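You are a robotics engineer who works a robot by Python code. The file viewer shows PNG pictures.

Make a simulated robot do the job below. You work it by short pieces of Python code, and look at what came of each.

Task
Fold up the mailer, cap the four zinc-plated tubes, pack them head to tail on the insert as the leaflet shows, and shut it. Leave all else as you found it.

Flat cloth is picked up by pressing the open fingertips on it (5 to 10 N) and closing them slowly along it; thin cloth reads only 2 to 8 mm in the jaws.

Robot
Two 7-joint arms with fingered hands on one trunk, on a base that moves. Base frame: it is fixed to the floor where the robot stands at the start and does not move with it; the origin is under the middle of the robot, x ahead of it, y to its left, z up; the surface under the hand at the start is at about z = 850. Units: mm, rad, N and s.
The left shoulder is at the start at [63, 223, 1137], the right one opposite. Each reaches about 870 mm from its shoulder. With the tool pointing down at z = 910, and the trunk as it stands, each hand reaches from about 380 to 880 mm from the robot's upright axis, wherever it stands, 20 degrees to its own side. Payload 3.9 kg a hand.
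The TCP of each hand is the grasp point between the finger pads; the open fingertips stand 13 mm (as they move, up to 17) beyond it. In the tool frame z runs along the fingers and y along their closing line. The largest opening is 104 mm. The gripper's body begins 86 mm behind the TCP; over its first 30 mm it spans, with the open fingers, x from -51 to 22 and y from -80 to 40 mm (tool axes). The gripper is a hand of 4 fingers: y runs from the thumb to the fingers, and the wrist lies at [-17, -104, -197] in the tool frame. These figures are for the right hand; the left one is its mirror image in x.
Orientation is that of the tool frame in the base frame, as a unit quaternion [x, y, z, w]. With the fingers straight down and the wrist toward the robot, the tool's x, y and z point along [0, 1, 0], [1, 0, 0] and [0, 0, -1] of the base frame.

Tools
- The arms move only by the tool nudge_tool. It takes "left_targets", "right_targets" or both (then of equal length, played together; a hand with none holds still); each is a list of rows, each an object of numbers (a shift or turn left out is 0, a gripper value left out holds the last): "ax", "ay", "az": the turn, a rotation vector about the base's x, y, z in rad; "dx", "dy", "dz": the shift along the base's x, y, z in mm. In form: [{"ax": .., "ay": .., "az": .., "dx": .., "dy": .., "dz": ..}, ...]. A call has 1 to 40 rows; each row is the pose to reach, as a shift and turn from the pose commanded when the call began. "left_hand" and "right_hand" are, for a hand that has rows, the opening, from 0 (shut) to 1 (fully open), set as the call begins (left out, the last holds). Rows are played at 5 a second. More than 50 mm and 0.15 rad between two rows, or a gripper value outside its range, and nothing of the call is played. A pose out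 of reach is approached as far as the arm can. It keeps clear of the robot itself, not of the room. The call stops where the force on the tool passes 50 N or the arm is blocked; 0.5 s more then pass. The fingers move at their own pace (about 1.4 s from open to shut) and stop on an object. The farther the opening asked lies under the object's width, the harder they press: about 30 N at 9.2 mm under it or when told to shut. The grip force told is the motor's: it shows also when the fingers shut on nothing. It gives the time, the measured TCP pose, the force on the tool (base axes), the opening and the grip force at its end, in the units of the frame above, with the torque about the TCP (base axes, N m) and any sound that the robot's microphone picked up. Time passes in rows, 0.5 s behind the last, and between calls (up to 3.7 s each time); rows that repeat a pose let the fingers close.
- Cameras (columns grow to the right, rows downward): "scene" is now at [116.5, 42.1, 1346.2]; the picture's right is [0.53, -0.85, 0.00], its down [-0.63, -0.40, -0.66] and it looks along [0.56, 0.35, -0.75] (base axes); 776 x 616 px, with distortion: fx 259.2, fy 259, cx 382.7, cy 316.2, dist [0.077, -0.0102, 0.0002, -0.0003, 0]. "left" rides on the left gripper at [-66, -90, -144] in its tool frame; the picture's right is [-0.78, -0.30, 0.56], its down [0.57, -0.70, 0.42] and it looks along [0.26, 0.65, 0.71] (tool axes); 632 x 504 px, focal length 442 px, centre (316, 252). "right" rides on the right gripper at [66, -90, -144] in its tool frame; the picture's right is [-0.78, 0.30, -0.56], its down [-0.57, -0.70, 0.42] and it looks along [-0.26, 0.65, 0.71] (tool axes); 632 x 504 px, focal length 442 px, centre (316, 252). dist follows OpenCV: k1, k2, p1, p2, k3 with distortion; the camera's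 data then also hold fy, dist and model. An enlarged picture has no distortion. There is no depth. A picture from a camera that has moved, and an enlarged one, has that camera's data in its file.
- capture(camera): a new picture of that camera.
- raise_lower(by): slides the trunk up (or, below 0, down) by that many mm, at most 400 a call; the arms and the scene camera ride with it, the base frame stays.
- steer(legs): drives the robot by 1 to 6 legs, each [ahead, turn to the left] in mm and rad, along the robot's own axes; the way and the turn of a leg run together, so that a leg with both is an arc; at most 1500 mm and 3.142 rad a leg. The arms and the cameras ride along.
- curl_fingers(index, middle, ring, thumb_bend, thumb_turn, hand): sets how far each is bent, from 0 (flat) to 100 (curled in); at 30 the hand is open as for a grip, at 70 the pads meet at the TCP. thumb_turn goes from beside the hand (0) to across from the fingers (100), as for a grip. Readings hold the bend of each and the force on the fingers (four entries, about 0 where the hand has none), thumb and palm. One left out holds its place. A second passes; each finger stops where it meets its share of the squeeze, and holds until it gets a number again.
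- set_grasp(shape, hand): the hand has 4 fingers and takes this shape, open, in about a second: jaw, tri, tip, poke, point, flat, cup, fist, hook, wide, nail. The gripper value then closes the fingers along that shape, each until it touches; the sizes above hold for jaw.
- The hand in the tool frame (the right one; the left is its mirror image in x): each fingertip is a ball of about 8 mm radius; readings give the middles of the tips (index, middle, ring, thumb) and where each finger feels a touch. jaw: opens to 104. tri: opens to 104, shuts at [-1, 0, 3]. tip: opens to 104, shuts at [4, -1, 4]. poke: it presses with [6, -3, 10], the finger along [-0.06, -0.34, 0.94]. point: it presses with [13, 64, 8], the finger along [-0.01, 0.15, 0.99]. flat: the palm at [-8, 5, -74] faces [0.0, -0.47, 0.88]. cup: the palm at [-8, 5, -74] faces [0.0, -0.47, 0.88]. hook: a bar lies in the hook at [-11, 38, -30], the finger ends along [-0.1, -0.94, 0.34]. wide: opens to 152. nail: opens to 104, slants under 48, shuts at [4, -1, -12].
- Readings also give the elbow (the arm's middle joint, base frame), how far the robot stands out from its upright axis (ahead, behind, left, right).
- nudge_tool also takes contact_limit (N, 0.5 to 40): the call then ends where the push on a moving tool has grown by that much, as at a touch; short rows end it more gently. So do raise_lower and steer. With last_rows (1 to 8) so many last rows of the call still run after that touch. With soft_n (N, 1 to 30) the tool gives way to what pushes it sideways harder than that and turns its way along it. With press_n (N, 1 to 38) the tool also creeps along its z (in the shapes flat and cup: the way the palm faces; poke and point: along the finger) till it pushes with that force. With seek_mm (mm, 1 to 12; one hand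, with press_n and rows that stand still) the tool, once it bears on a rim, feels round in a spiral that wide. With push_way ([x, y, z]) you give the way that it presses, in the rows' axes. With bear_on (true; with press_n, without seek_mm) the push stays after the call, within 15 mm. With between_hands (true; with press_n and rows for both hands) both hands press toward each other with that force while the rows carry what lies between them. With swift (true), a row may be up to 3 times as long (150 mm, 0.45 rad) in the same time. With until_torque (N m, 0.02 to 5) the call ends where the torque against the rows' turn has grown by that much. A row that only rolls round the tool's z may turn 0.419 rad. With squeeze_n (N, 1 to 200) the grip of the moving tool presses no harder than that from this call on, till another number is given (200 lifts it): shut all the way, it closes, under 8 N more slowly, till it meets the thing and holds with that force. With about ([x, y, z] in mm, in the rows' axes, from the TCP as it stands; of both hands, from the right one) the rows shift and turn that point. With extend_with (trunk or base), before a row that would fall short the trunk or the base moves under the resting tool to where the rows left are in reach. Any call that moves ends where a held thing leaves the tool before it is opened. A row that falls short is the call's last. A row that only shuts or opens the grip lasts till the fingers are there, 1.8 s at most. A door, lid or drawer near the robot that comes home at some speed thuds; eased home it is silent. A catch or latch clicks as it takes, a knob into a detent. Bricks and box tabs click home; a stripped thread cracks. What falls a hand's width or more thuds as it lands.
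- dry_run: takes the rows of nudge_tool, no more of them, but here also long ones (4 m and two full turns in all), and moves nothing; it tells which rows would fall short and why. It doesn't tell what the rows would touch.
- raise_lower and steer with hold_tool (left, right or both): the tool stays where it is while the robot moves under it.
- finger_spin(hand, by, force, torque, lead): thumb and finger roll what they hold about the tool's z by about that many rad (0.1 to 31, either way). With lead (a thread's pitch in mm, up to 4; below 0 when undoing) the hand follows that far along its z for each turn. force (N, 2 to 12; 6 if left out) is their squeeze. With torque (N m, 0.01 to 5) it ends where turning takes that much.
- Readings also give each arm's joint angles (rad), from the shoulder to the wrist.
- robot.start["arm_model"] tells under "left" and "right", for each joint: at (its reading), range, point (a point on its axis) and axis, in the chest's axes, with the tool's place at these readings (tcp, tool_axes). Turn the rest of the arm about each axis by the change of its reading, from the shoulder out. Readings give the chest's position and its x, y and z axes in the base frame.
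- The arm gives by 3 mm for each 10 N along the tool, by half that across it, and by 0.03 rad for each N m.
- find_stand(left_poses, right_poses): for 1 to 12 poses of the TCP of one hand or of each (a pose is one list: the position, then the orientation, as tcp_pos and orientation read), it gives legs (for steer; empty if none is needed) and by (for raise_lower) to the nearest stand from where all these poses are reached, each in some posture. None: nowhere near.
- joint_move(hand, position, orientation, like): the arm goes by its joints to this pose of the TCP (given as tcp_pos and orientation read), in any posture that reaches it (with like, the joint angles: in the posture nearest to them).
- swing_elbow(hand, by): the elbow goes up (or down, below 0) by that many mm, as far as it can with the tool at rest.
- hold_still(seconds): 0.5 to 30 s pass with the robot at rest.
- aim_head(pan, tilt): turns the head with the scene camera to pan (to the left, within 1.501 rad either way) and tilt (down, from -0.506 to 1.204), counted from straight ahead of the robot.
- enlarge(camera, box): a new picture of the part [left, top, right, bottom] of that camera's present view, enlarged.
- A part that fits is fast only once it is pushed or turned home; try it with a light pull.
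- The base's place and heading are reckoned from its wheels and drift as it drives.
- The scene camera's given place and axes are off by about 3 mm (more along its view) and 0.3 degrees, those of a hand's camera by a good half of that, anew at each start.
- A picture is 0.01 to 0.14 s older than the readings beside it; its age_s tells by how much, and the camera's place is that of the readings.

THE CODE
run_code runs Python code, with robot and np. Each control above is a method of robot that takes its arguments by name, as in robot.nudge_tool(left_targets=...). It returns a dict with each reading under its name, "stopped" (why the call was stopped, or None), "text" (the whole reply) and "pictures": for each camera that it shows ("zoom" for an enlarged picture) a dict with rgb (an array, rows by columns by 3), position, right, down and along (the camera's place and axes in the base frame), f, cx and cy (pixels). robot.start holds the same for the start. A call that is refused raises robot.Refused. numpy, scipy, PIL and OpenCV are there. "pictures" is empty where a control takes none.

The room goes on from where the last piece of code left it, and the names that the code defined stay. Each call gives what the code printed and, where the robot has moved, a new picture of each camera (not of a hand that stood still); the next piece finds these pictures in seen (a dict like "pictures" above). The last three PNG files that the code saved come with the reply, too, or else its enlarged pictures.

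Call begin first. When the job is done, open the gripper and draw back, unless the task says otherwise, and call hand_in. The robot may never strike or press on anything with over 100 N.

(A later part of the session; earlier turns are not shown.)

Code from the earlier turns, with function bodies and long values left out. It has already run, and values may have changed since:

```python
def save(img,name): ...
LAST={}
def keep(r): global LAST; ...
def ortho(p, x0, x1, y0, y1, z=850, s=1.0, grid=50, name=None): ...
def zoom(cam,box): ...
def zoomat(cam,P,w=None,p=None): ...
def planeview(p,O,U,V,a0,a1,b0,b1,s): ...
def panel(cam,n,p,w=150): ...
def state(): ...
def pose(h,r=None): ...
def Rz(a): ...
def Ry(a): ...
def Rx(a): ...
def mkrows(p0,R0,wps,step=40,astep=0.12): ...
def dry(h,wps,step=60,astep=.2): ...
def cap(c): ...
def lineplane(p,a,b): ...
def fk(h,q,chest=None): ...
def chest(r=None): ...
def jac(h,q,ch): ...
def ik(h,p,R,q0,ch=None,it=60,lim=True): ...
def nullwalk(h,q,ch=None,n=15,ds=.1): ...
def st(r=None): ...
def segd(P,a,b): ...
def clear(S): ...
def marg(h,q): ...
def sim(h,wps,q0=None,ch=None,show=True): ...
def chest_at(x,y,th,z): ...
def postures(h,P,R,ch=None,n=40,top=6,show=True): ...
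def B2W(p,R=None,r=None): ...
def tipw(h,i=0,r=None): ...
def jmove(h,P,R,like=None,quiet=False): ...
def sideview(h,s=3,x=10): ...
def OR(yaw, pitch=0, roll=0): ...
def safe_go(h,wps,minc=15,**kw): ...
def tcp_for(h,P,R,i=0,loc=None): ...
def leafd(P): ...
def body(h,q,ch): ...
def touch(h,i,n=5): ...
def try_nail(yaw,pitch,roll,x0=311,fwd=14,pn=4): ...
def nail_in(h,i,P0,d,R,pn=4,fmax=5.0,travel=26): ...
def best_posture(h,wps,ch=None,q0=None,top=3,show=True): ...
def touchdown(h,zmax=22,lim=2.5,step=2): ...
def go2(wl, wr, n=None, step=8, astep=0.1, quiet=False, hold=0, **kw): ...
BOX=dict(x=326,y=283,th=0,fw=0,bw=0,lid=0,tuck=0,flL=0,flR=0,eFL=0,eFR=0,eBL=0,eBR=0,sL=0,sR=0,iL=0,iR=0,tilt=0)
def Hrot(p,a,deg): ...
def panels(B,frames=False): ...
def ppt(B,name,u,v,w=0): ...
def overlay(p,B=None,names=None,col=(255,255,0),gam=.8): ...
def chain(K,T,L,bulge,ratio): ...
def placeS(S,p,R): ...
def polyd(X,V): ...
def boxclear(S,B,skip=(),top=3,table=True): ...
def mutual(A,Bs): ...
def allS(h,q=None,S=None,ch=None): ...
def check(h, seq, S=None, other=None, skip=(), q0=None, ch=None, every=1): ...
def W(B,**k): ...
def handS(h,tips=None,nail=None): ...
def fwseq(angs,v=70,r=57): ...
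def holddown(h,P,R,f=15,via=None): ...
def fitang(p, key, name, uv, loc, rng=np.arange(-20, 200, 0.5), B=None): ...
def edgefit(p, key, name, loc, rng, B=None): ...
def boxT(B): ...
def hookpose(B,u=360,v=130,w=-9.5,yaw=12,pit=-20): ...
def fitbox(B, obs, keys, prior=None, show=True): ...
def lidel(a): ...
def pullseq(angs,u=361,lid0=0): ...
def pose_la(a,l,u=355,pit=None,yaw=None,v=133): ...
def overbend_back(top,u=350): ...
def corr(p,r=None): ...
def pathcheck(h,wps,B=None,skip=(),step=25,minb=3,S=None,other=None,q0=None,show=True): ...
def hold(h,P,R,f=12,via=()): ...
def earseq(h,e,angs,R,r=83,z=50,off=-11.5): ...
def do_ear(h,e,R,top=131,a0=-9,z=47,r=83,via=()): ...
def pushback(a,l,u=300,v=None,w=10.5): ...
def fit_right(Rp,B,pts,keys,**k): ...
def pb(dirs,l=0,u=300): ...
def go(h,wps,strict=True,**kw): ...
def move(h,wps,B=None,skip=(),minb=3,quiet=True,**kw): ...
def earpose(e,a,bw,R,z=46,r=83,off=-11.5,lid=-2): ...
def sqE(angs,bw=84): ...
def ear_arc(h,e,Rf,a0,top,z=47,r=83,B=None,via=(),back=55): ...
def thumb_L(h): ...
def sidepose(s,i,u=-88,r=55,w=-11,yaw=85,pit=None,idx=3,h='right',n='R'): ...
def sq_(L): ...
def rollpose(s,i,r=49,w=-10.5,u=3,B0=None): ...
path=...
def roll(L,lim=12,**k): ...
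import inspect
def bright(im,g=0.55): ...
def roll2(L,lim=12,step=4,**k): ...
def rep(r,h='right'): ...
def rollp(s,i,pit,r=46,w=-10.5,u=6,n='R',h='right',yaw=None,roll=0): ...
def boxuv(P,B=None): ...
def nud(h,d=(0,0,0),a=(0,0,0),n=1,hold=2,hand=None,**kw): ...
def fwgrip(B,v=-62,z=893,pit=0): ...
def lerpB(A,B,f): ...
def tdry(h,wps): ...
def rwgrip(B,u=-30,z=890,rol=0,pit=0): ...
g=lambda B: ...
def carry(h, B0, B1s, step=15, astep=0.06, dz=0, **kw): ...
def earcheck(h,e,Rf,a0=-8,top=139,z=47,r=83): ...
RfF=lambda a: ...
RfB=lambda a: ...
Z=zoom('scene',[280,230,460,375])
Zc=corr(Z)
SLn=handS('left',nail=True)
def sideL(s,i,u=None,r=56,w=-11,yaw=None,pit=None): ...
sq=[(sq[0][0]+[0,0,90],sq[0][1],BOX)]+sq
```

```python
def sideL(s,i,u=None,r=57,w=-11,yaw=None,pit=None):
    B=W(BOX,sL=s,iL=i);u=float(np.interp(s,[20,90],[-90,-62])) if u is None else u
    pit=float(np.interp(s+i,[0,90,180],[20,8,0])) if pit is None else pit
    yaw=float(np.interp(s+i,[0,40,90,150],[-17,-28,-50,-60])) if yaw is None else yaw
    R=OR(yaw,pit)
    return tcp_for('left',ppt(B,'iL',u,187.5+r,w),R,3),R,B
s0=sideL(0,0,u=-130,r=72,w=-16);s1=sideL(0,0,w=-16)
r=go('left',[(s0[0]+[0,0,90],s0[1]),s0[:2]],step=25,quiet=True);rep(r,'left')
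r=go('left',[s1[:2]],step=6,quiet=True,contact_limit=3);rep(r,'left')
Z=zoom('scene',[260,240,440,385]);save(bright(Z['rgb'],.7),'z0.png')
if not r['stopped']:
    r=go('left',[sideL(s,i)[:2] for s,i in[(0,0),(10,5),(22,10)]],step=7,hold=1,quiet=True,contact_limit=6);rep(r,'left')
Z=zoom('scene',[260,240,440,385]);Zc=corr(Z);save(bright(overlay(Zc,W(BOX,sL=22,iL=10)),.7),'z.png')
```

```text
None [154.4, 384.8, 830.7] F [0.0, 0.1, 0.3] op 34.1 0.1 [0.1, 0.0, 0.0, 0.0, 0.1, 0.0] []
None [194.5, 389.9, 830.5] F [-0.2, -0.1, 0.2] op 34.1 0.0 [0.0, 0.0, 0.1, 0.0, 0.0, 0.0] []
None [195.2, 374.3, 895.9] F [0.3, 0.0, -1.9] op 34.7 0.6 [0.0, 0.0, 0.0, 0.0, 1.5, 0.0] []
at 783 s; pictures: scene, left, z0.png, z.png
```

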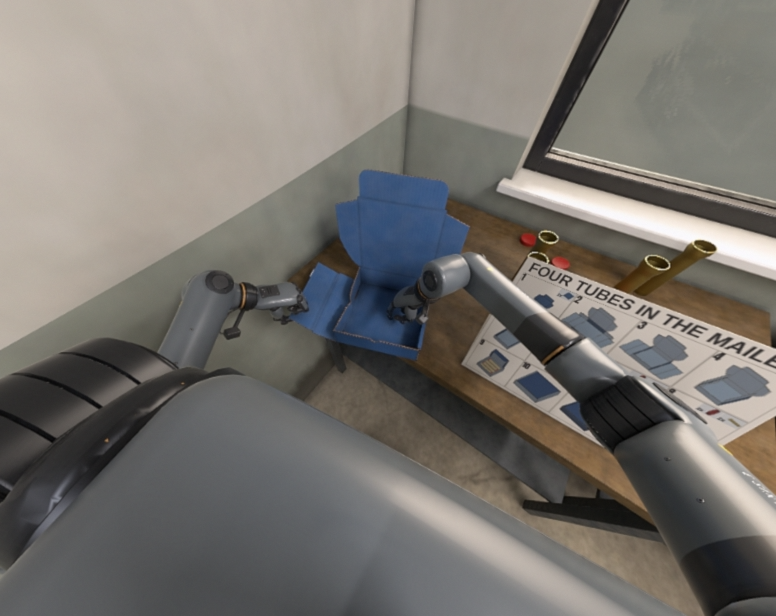

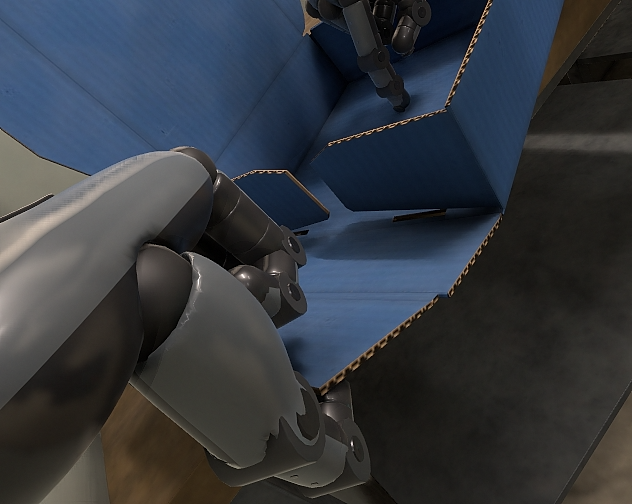

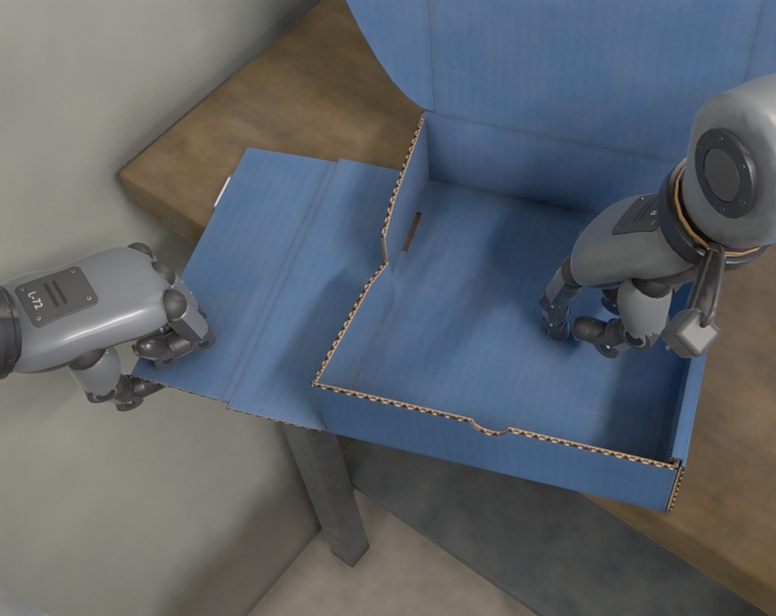

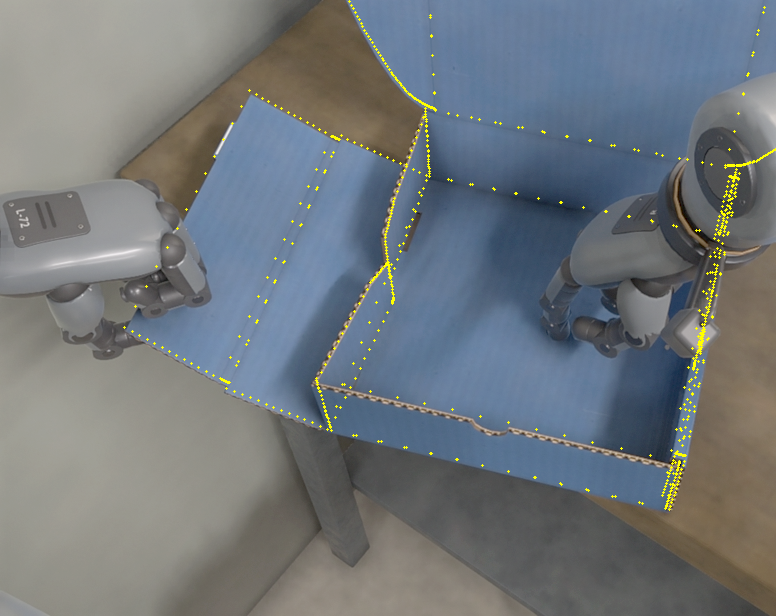

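```python
r=go('left',[sideL(s,i,r=55)[:2] for s,i in[(34,19),(48,23)]],step=8,hold=1,quiet=True,contact_limit=6);rep(r,'left')
if not r['stopped'] and r['left_finger forces'][4]>0.5:
    r=go('left',[sideL(s,i,r=53)[:2] for s,i in[(63,25),(78,26)]],step=8,hold=1,quiet=True,contact_limit=6);rep(r,'left')
Z=zoom('scene',[260,230,440,375]);Zc=corr(Z);save(bright(overlay(Zc,W(BOX,sL=78,iL=26)),.7),'z.png')
```

```text
None [223.3, 332.4, 947.3] F [-0.7, 1.1, -0.4] op 34.7 0.5 [0.0, 0.0, 0.0, 0.0, 1.2, 0.0] []
None [256.1, 271.7, 969.3] F [-0.6, 1.3, 0.0] op 34.7 0.1 [0.1, 0.0, 0.0, 0.0, 1.3, 0.1] []
at 789 s; pictures: scene, right, left, z.png
```

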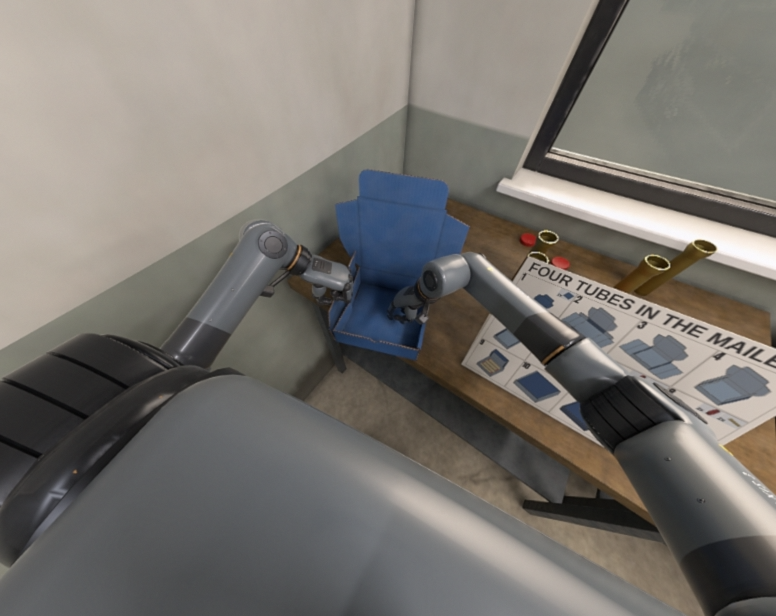

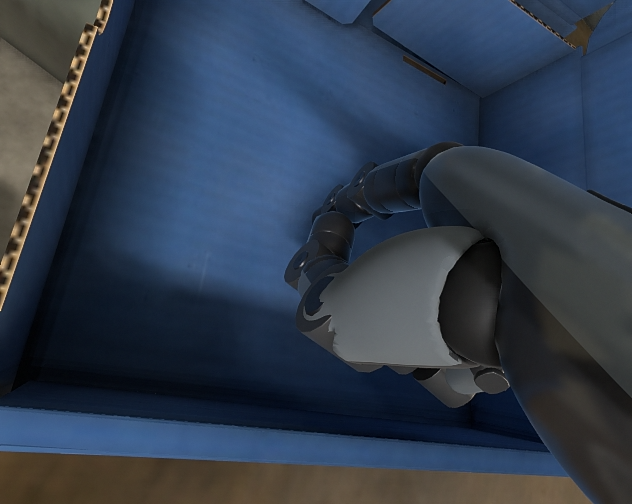

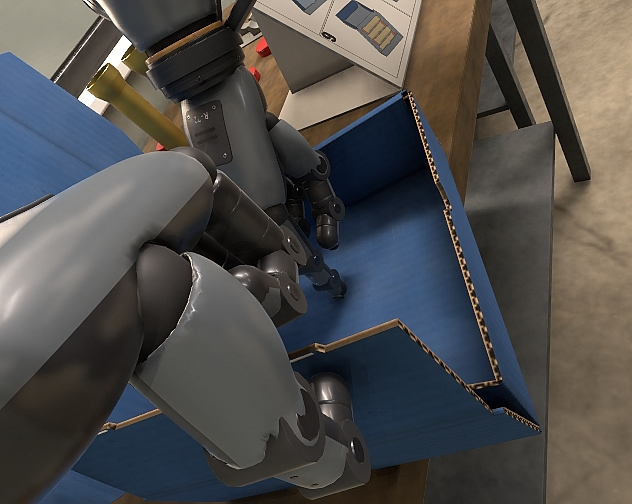

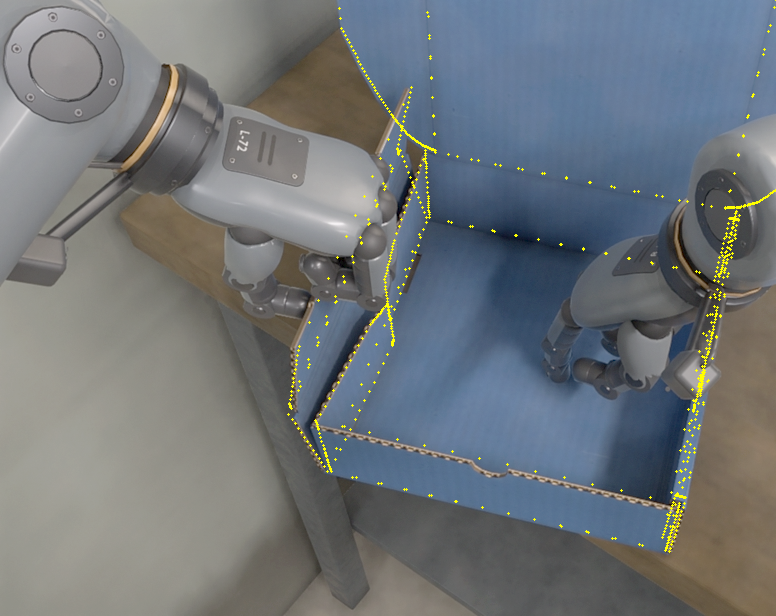

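```python
L=[(90,30),(90,45),(90,60),(90,72),(90,82)]
sq=[sideL(s,i,r=50,pit=p,yaw=-58) for (s,i),p in zip(L,(5,4,4,4,4))]
check('left',sq,S=SLn,skip=[('thumbT','iL')]);
r=go('left',[s[:2] for s in sq[:4]],step=7,hold=1,quiet=True,contact_limit=7);rep(r,'left')
Z=zoom('scene',[260,230,440,375]);Zc=corr(Z);save(bright(overlay(Zc,W(BOX,sL=90,iL=72)),.7),'z.png')
```

```text
0 [269 247 964] e0 (133, 'wristback-wall') (0.28, 4) [(10, 'middleD-iL'), (41, 'thumbD-tL'), (46, 'thumbD-sL')] (78, 'middleP/palm')
1 [275 236 957] e0 (148, 'wristback-wall') (0.28, 4) [(10, 'thumb3-iL'), (36, 'thumbD-tL'), (42, 'thumbD-sL')] (63, 'middleP/palm')
2 [279 226 948] e0 (155, 'palm-table') (0.29, 4) [(8, 'thumb3-iL'), (30, 'thumbD-tL'), (36, 'thumbD-sL')] (51, 'middleP/palm')
3 [282 219 939] e0 (146, 'palm-table') (0.3, 4) [(6, 'thumb3-iL'), (27, 'thumbD-tL'), (33, 'thumbD-sL')] (42, 'middleP/indexK')
4 [284 215 931] e0 (138, 'palm-table') (0.32, 4) [(4, 'thumb3-iL'), (24, 'thumbD-tL'), (30, 'thumbD-sL')] (36, 'middleP/indexK')
None [281.7, 220.1, 939.7] F [-1.1, 1.8, 2.2] op 34.6 1.3 [0.0, 0.0, 0.0, 0.1, 3.0, 0.0] []
at 793 s; pictures: scene, right, left, z.png
```

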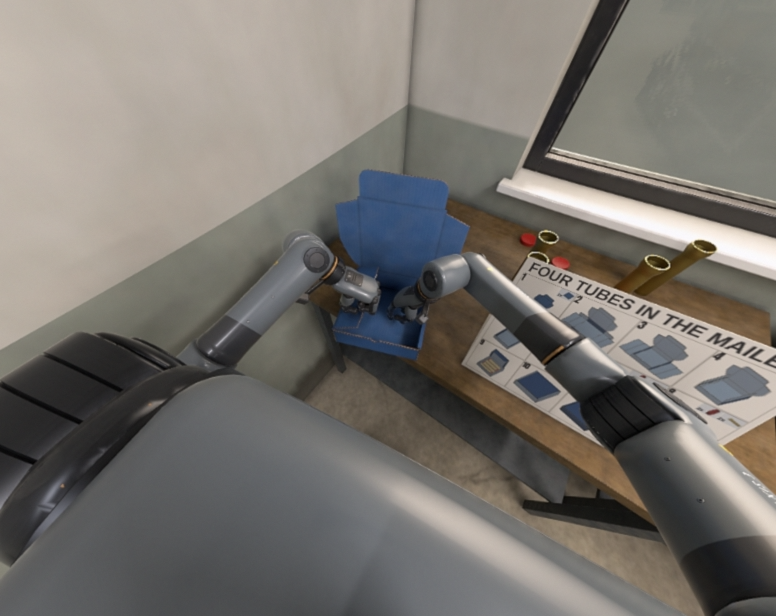

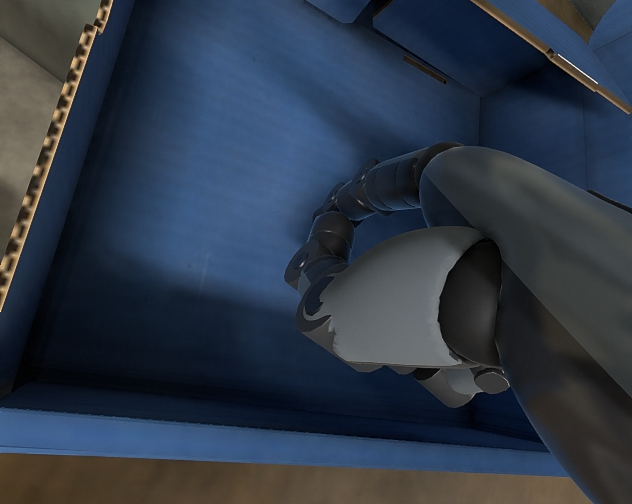

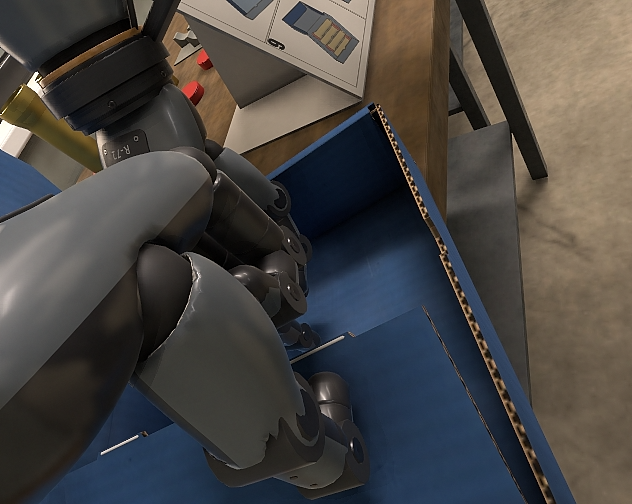

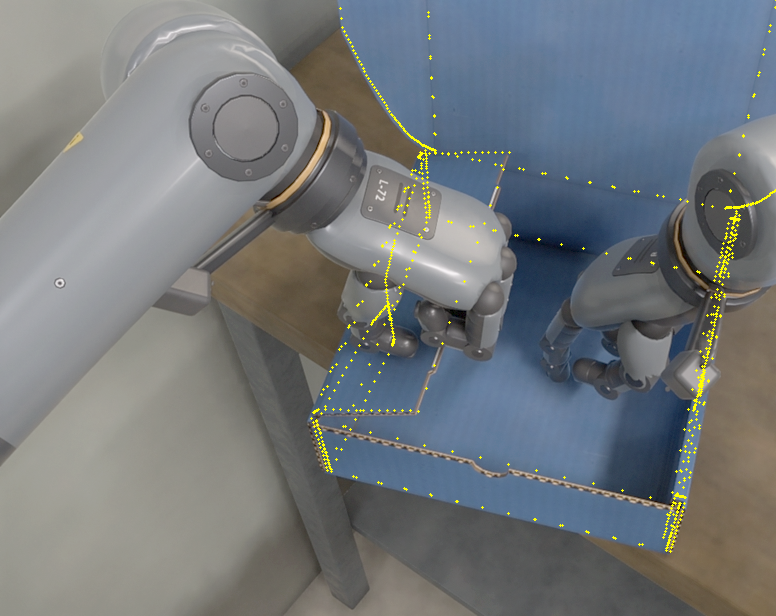

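```python
sq=[sideL(90,82,r=46,pit=2,yaw=-58),sideL(90,90,r=43,pit=-2,yaw=-58)]
check('left',sq,S=SLn,skip=[('thumbT','iL')]);
r=go('left',[s[:2] for s in sq],step=6,hold=1,quiet=True,contact_limit=7);rep(r,'left')
back=[sideL(s,i,r=48,pit=p,yaw=y,u=-62) for s,i,p,y in[(90,72,4,-58),(85,55,5,-55),(70,50,8,-50),(55,48,10,-40),(42,45,12,-30)]]
check('left',back,S=SLn,skip=[('thumbT','iL')]);
r=go('left',[s[:2] for s in back],step=10,hold=1,quiet=True);rep(r,'left')
Z=zoom('scene',[260,230,440,375]);Zc=corr(Z);save(bright(overlay(Zc,W(BOX,sL=50,iL=49)),.7),'z.png')
```

```text
0 [280 219 929] e0 (137, 'palm-table') (0.31, 4) [(5, 'thumb3-iL'), (21, 'thumbD-tL'), (27, 'thumbD-sL')] (39, 'middleP/indexK')
1 [279 220 921] e0 (129, 'palm-table') (0.32, 4) [(4, 'thumb3-iL'), (18, 'thumbD-tL'), (24, 'thumbD-eFL')] (37, 'ringK/palm')
None [279.4, 221.1, 921.1] F [0.3, -0.4, 4.3] op 33.0 1.6 [0.1, 0.1, 0.0, 0.1, 3.1, 0.0] []
0 [279 223 938] e0 (145, 'palm-table') (0.3, 4) [(6, 'thumb3-iL'), (24, 'thumbD-tL'), (30, 'thumbD-sL')] (48, 'middleP/indexK')
1 [273 241 953] e0 (143, 'wristback-wall') (0.28, 4) [(10, 'thumb3-iL'), (31, 'thumbD-tL'), (37, 'thumbD-sL')] (70, 'middleP/indexK')
2 [261 274 959] e0 (107, 'wristback-wall') (0.28, 4) [(6, 'ringP-iL'), (38, 'thumbD-tL'), (44, 'thumbD-sL')] (104, 'middleP/indexK')
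3 [251 307 954] e0 (87, 'wristback-wall') (0.28, 4) [(1, 'ringP-iL'), (40, 'thumbT-tL'), (46, 'thumbT-sL')] (134, 'indexP/indexK')
4 [243 335 942] e0 (77, 'wristback-wall') (0.29, 4) [(-1, 'ringP-iL'), (40, 'thumbT-tL'), (46, 'thumbT-sL')] (158, 'indexP/indexK')
None [243.7, 333.5, 941.0] F [-0.1, 0.4, 0.5] op 34.2 0.4 [0.0, 0.9, 0.1, 0.0, 0.2, 0.0] []
at 798 s; pictures: scene, left, z.png
```

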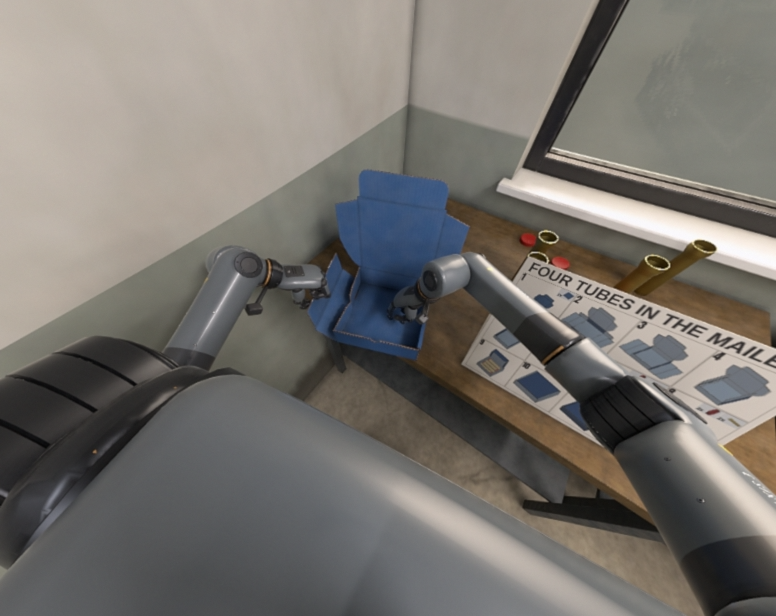

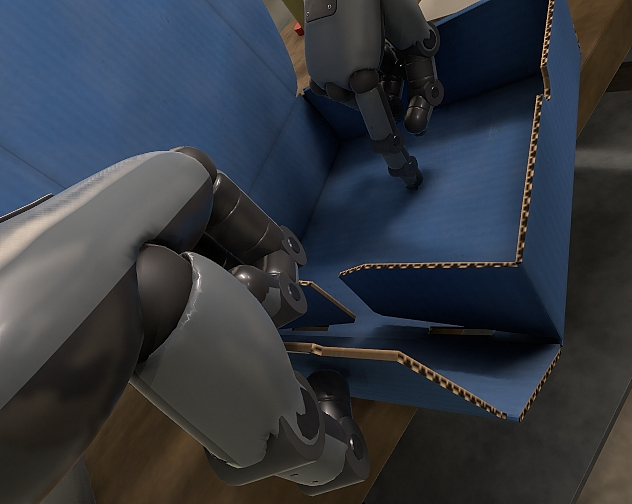

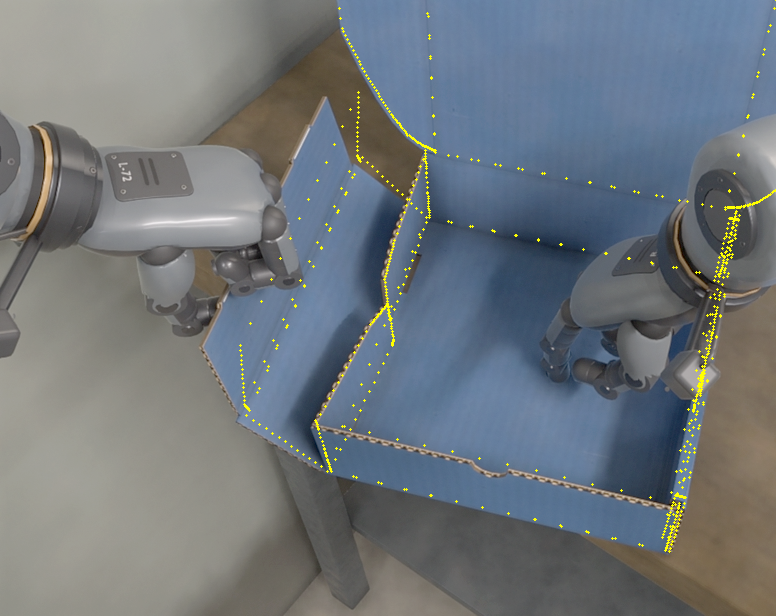

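```python
p0,R0=pose('left')
r=go('left',[(p0+[-8,6,8],None),(p0+[-30,18,20],None),(p0+[-55,20,45],OR(-20,15))],step=10,hold=1,quiet=True);rep(r,'left')
Z=zoom('scene',[260,230,440,375]);Zc=corr(Z);save(bright(overlay(Zc,W(BOX,sL=48,iL=30)),.7),'z.png')
pl=cap('left');save(bright(overlay(pl,W(BOX,sL=48,iL=30)),.7),'l.png')
```

```text
None [188.9, 354.4, 986.5] F [0.0, -0.8, -0.3] op 34.2 0.0 [0.0, 0.1, 0.0, 0.0, 0.0, 0.0] []
at 801 s; pictures: scene, left, z.png, l.png
```

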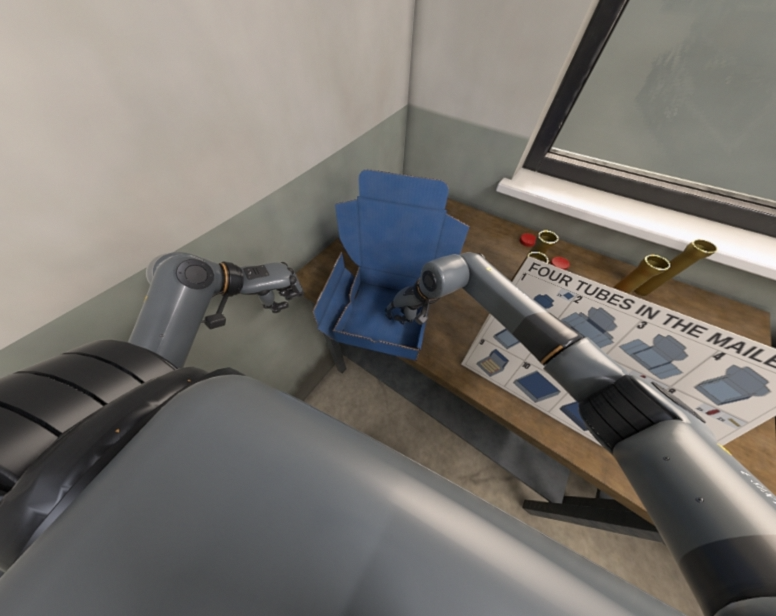

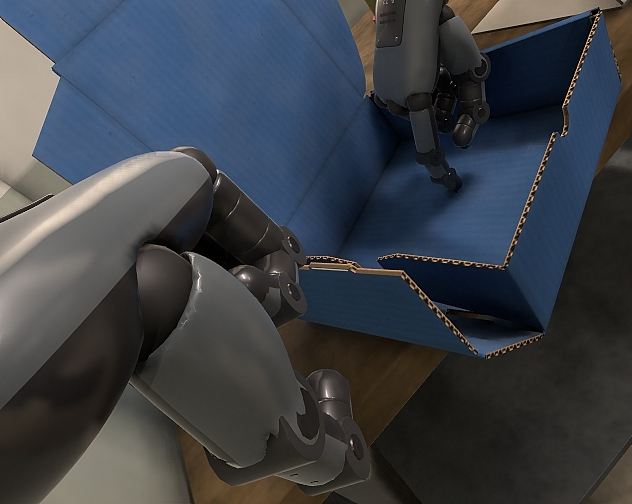

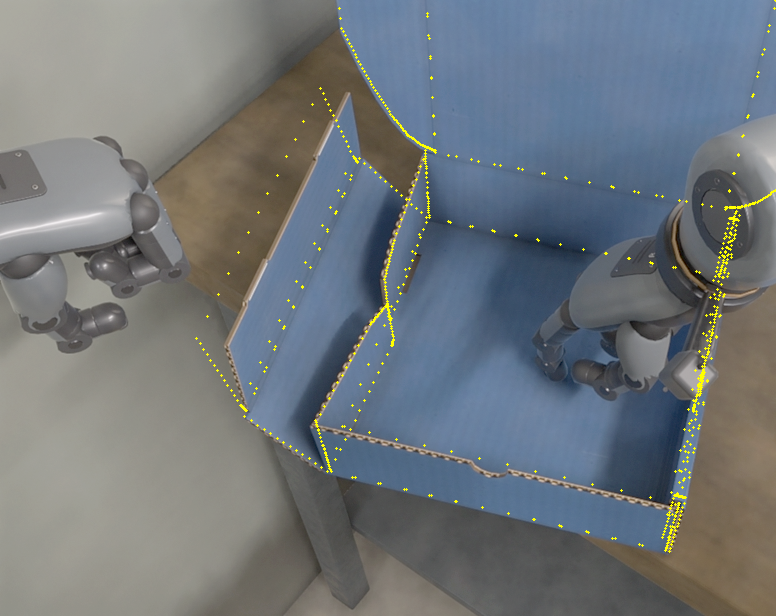

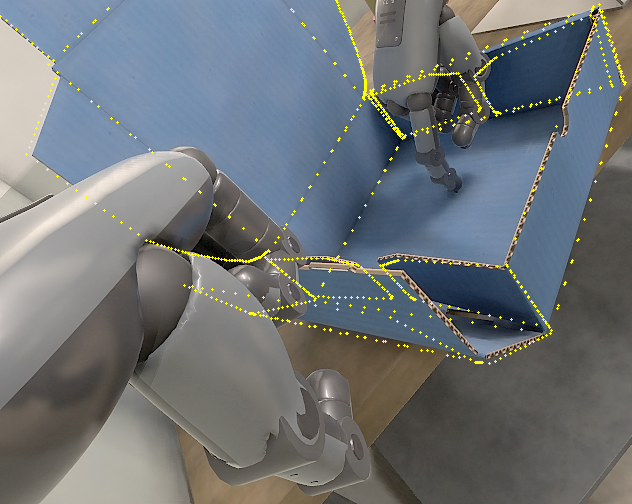

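```python
print('\n'.join(l for l in LAST['text'].split('\n') if l.startswith('right')))
B6=fitbox(W(BOX,sL=49,iL=45),[(Zc,'iL',(-103,253.5),(228,347)),(Zc,'iL',(103,253.5),(348,93)),(Zc,'sL',(-110,181.5),(247,417)),(pl,'iL',(-103,253.5),(403,273)),(pl,'sL',(-110,181.5),(485,357))],['sL','iL'])
BOX.update(B6)
keep(robot.set_grasp(shape='jaw',hand='left'));r=nud('left',hand=0.45,hold=5);print(r['left_fingertips'])
def rollL(s,i,pit,yaw,r=46,u=0):return rollp(s,i,pit,r=r,u=u,n='L',h='left',yaw=yaw)
planL=[(BOX['sL']-7,BOX['iL'],30,-30),(BOX['sL'],BOX['iL'],30,-33),(65,45,28,-45),(80,45,26,-56),(90,50,24,-63),(90,70,18,-66),(90,92,10,-66),(90,105,7,-66),(90,120,5,-66),(90,135,3,-66),(90,150,0,-66),(90,158,-1,-66)]
sq=[rollL(*a) for a in planL]
check('left',sq,skip=[('indexT','iL'),('middleT','iL'),('ringT','iL')]);print(tdry('left',[s[:2] for s in sq])[:80])
```

```text
right_tcp_pos: [368.0, 133.3, 877.1]
right_orientation: [-0.016, 0.99, -0.138, 0.027]
right_ft_force: [-0.3, -0.9, 17.5]
right_still pressing with: 16
right_torque: [1.03, 0.31, 0.05]
right_opening: 96.0
right_grasp_force: 0.0
right_shape: point
right_bend: [30.0, 100.0, 100.0, 99.0, 87.0]
right_finger forces: [17.3, 0.0, 0.0, 0.1, 0.0, 0.0]
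right_fingertips: [[13.0, 62.6, -3.8], [-10.5, -6.1, -56.2], [-30.0, -10.5, -61.5], [17.8, 30.1, -27.6]]
right_touch: [[17.8, 68.1, 3.5], -, -, -]
right_joint angles: [0.897, 0.243, -1.011, 1.171, -2.135, 1.143, 2.667]
right_elbow: [281.6, -239.8, 1133.9]
{'sL': 50.4, 'iL': 42.0} res [-0.5 -2.2 -0.4 -1.6 -0.2 -0.8  0.4 -0.4  4.2  0.5]
None [188.8, 354.3, 986.4] F [-0.3, -0.1, 0.4] op 47.0 0.1 [0.0, 0.1, 0.0, 0.0, 0.1, 0.0] []
[[-9.8, 30.9, 5.0], [10.9, 31.6, 3.7], [31.4, 32.0, -0.4], [0.0, -32.3, 3.5]]
0 [244 378 936] e0 (4, 'wristback-wall') (0.24, 4) [(-8, 'indexD-iL'), (4, 'wristback-WALL'), (35, 'indexT-tL')] (170, 'indexT/indexP')
1 [250 368 944] e0 (4, 'wristback-wall') (0.54, 4) [(-10, 'indexD-iL'), (4, 'wristback-WALL'), (36, 'indexT-tL')] (161, 'indexT/indexP')
2 [264 347 955] e0 (-5, 'wristback-wall') (0.56, 4) [(-5, 'wristback-WALL'), (-2, 'indexD-iL'), (37, 'thumbT-tL')] (138, 'indexT/indexK')
3 [279 324 958] e0 (-2, 'wristback-wall') (0.47, 6) [(-2, 'wristback-WALL'), (5, 'indexD-iL'), (31, 'thumbT-tL')] (112, 'indexT/indexK')
4 [291 306 954] e0 (11, 'wristback-wall') (0.43, 6) [(9, 'middleD-iL'), (11, 'wristback-WALL'), (23, 'thumbT-sL')] (89, 'middleD/indexK')
5 [297 296 944] e0 (33, 'wristback-wall') (0.43, 6) [(12, 'middleD-iL'), (12, 'thumbT-sL'), (12, 'thumbT-tL')] (72, 'middleD/indexK')
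6 [300 290 931] e0 (66, 'wristback-wall') (0.46, 6) [(4, 'thumbT-sL'), (4, 'thumbT-tL'), (8, 'thumbT-iL')] (59, 'middleD/index1')
7 [300 289 922] e0 (78, 'wristback-wall') (0.48, 6) [(3, 'thumbT-sL'), (4, 'thumbT-tL'), (10, 'thumbT-iL')] (54, 'middleD/index1')
8 [300 290 910] e0 (83, 'wristback-wall') (0.49, 6) [(4, 'thumbT-sL'), (11, 'thumb3-tL'), (14, 'indexD-iL')] (51, 'middleD/indexP')
9 [298 295 899] e0 (86, 'wristback-wall') (0.5, 6) [(9, 'thumbT-sL'), (13, 'indexD-iL'), (18, 'thumbD-tL')] (53, 'middle2/indexP')
10 [295 302 891] e0 (91, 'wristback-wall') (0.51, 6) [(12, 'indexD-iL'), (17, 'thumbT-sL'), (18, 'middleT-eFL')] (55, 'middleP/indexP')
11 [293 306 887] e0 (90, 'wristback-wall') (0.51, 6) [(11, 'indexD-iL'), (13, 'middleT-eFL'), (18, 'middleT-eBL')] (58, 'middleP/indexP')
every row is in reach
left fingertips at the last pose, as now bent (base frame)
at 805 s; pictures: scene, right, left
```

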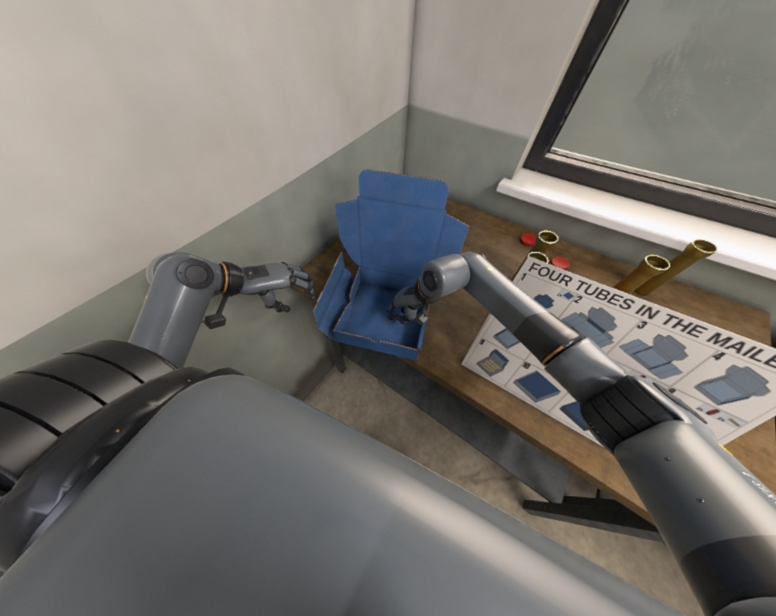

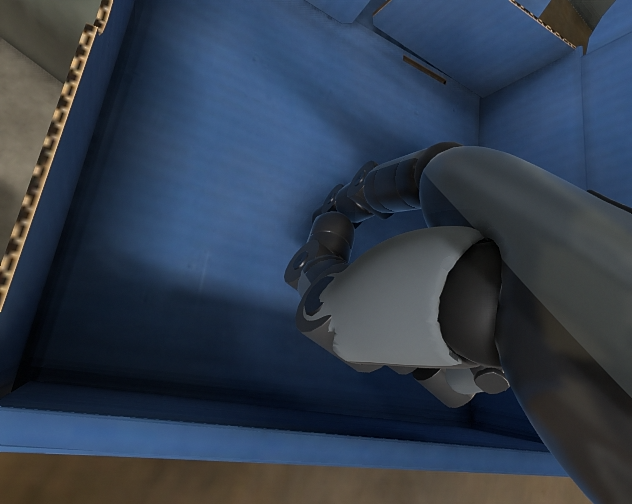

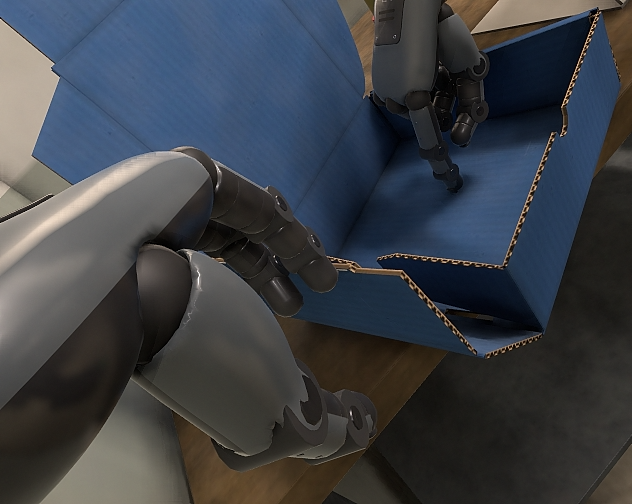

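```python
def rollL(s,i,pit,yaw,r=46,idx=1,u=0,w=-10.5):
    B=W(BOX,sL=s,iL=i);R=OR(yaw,pit)
    return tcp_for('left',ppt(B,'iL',u-(21 if idx==0 else 0),187.5+r,w),R,idx),R,B
planL=[(BOX['sL']-7,BOX['iL'],28,-16,41,0),(BOX['sL'],BOX['iL'],28,-18,41,0),(65,43,26,-26,42,0),(80,44,23,-38,44,0),(90,50,20,-50,46,0),(90,70,14,-62,46,0),(90,92,8,-66,45,1),(90,105,6,-66,44,1),(90,120,5,-66,44,1),(90,135,3,-66,45,1),(90,150,0,-66,46,1),(90,158,-1,-66,47,1)]
sq=[rollL(*a) for a in planL]
check('left',sq,skip=[('indexT','iL'),('middleT','iL'),('ringT','iL')]);print(tdry('left',[s[:2] for s in sq])[:80])
pathcheck('left',[(sq[0][0]+[-20,5,20],sq[0][1]),sq[0][:2]])
```

```text
0 [230 382 934] e0 (53, 'wristback-wall') (0.23, 4) [(-1, 'indexD-iL'), (33, 'indexT-tL'), (39, 'indexT-sL')] (181, 'indexT/indexP')
1 [236 372 941] e0 (56, 'wristback-wall') (0.36, 4) [(1, 'indexD-iL'), (33, 'indexT-tL'), (39, 'indexT-sL')] (172, 'indexT/indexP')
2 [250 349 954] e0 (52, 'wristback-wall') (0.35, 4) [(5, 'indexD-iL'), (34, 'indexT-tL'), (40, 'indexT-sL')] (148, 'indexT/index1')
3 [267 325 960] e0 (45, 'wristback-wall') (0.38, 4) [(8, 'indexD-iL'), (35, 'middleT-tL'), (38, 'thumbT-sL')] (118, 'indexT/indexK')
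4 [283 305 957] e0 (43, 'wristback-wall') (0.44, 4) [(11, 'indexD-iL'), (27, 'thumbT-tL'), (28, 'thumbT-sL')] (92, 'indexT/indexK')
5 [295 296 948] e0 (46, 'wristback-wall') (0.47, 6) [(13, 'middleD-iL'), (16, 'thumbT-sL'), (16, 'thumbT-tL')] (72, 'middleD/indexK')
6 [300 291 932] e0 (72, 'wristback-wall') (0.46, 6) [(5, 'thumbT-sL'), (5, 'thumbT-tL'), (9, 'thumbT-iL')] (60, 'middleD/index1')
7 [300 291 923] e0 (79, 'wristback-wall') (0.47, 6) [(5, 'thumbT-sL'), (5, 'thumbT-tL'), (11, 'thumbT-iL')] (56, 'middleD/index1')
8 [299 292 911] e0 (82, 'wristback-wall') (0.49, 6) [(6, 'thumbT-sL'), (12, 'thumb3-tL'), (14, 'indexD-iL')] (53, 'middleD/indexP')
9 [298 295 900] e0 (86, 'wristback-wall') (0.5, 6) [(10, 'thumbT-sL'), (13, 'indexD-iL'), (18, 'thumbD-tL')] (54, 'middleD/indexP')
10 [295 302 891] e0 (91, 'wristback-wall') (0.51, 6) [(12, 'indexD-iL'), (17, 'thumbT-sL'), (18, 'middleT-eFL')] (55, 'middleP/indexP')
11 [293 306 886] e0 (91, 'wristback-wall') (0.51, 6) [(11, 'indexD-iL'), (13, 'middleT-eFL'), (19, 'middleT-eBL')] (57, 'middleP/indexP')
every row is in reach
left fingertips at the last pose, as now bent (base frame)
left box (12, 'indexT-iL') other (181, 'indexT/indexP') room (47, 'wristback-wall') marg (0.18, 4) e0
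at 805 s; pictures: scene
```

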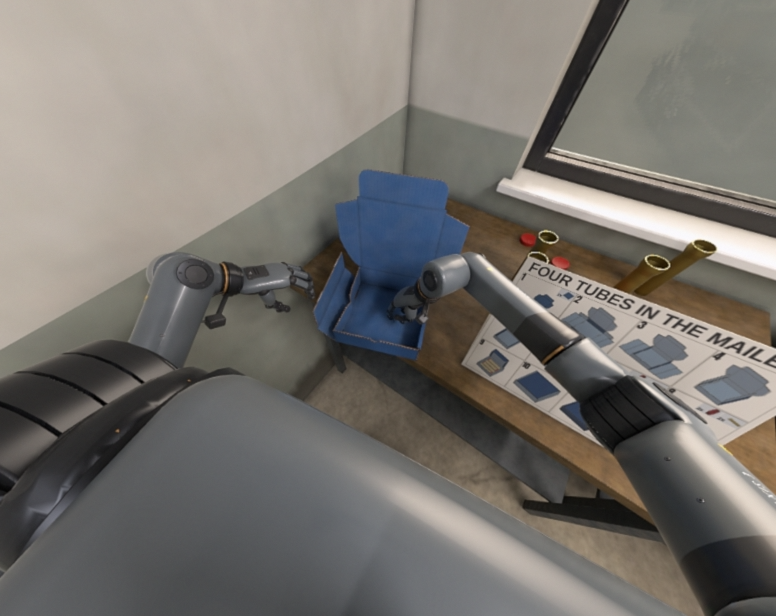

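```python
r=go('left',[(sq[0][0]+[-15,5,15],sq[0][1]),sq[0][:2]],step=15,quiet=True);rep(r,'left')
r=go('left',[s[:2] for s in sq[1:5]],step=8,hold=1,quiet=True,contact_limit=6);rep(r,'left')
if not r['stopped']:
    r=go('left',[s[:2] for s in sq[5:7]],step=6,hold=1,quiet=True,contact_limit=6);rep(r,'left')
Z=zoom('scene',[280,240,450,375]);Zc=corr(Z);save(bright(overlay(Zc,sq[6][2]),.7),'z.png')
```

```text
None [229.7, 380.9, 933.8] F [0.5, -0.7, -0.2] op 47.0 0.1 [0.1, 0.0, 0.1, 0.0, 0.1, 0.0] []
None [283.1, 305.5, 956.9] F [-0.3, 1.3, 0.5] op 46.9 0.1 [1.0, 0.0, 0.0, 0.0, 0.1, 0.0] []
None [299.9, 291.5, 932.6] F [0.1, 0.6, 2.9] op 46.2 0.0 [2.9, 0.0, 0.0, 0.0, 0.0, 0.0] []
at 813 s; pictures: scene, right, left, z.png
```

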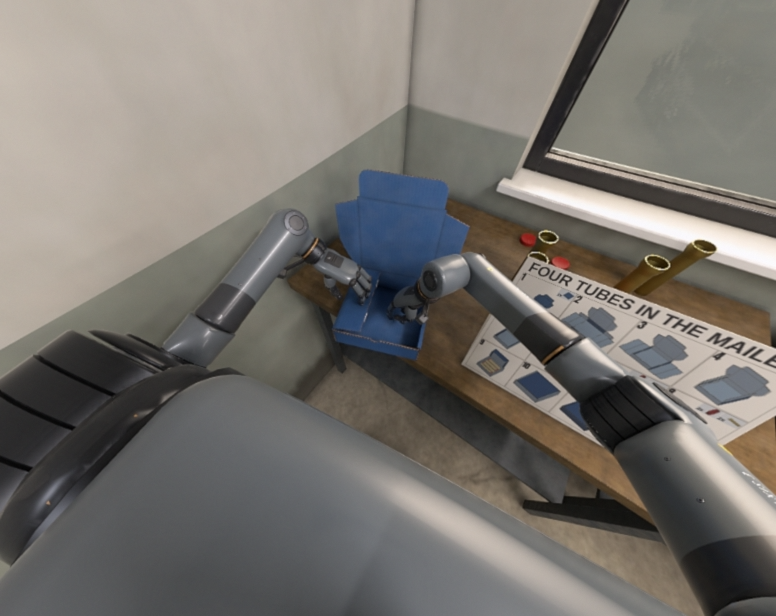

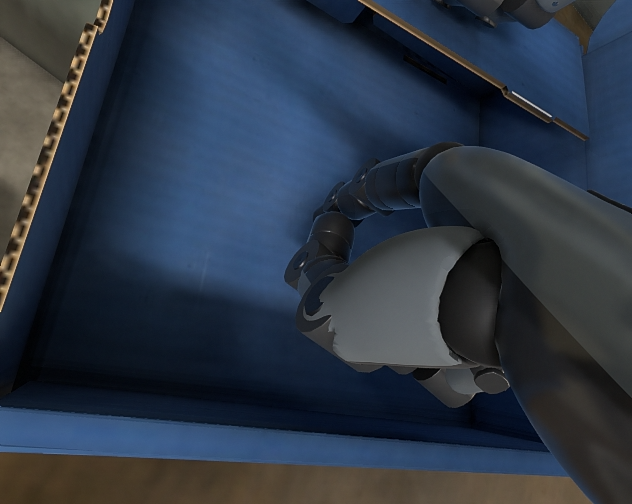

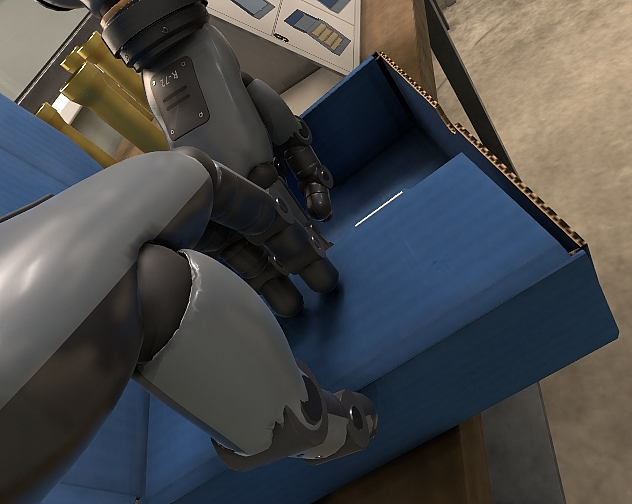

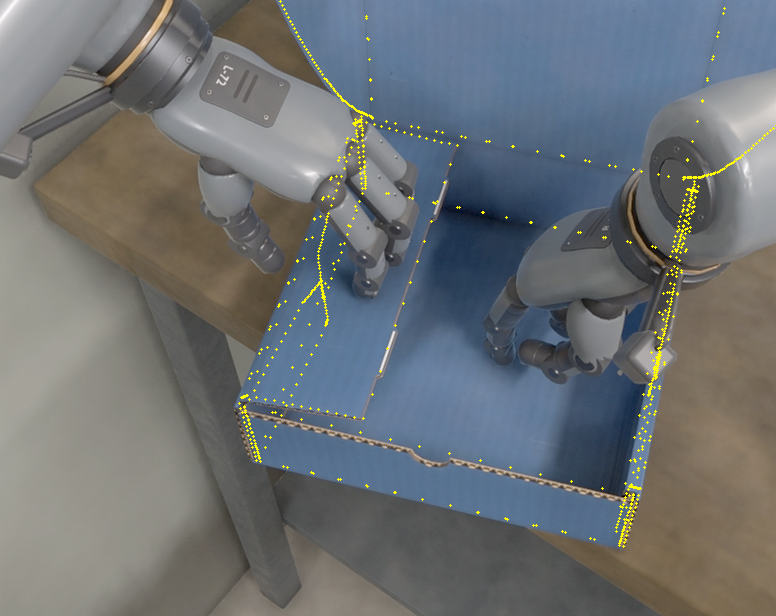

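```python
for k in (7,8,9,10,11):
    r=go('left',[sq[k][:2]],step=3,hold=2,quiet=True,contact_limit=12);print(planL[k][:2],end=' ');rep(r,'left')
    if r['stopped']:break
print([boxuv(tipw('left',i)).round() for i in range(4)])
Z=zoom('scene',[280,240,450,375]);Zc=corr(Z);save(bright(overlay(Zc,sq[k][2]),.7),'z.png')
```

```text
(90, 105) None [300.1, 289.7, 923.3] F [0.1, 0.5, 2.6] op 46.7 0.1 [0.0, 3.0, 0.0, 0.1, 0.0, 0.0] []
(90, 120) None [299.1, 292.8, 911.2] F [-0.3, -0.8, 3.6] op 47.0 0.2 [0.1, 3.5, 0.1, 0.0, 0.0, 0.0] []
(90, 135) None [297.6, 294.3, 900.9] F [0.6, -0.9, 3.7] op 47.0 0.2 [0.0, 3.8, 0.1, 0.1, 0.1, 0.1] []
(90, 150) None [295.5, 300.3, 890.3] F [-0.2, -2.2, 2.1] op 47.6 0.0 [0.6, 3.2, 0.0, 0.0, 0.1, 0.0] []
(90, 158) None [293.1, 306.7, 885.5] F [0.9, -2.5, 3.6] op 46.7 0.1 [1.5, 2.5, 0.0, 0.0, 0.1, 0.0] []
[array([-20.,  81.,  29.]), array([ 1., 81., 29.]), array([21., 80., 34.]), array([-10., 144.,  32.])]
at 821 s; pictures: scene, left, z.png
```

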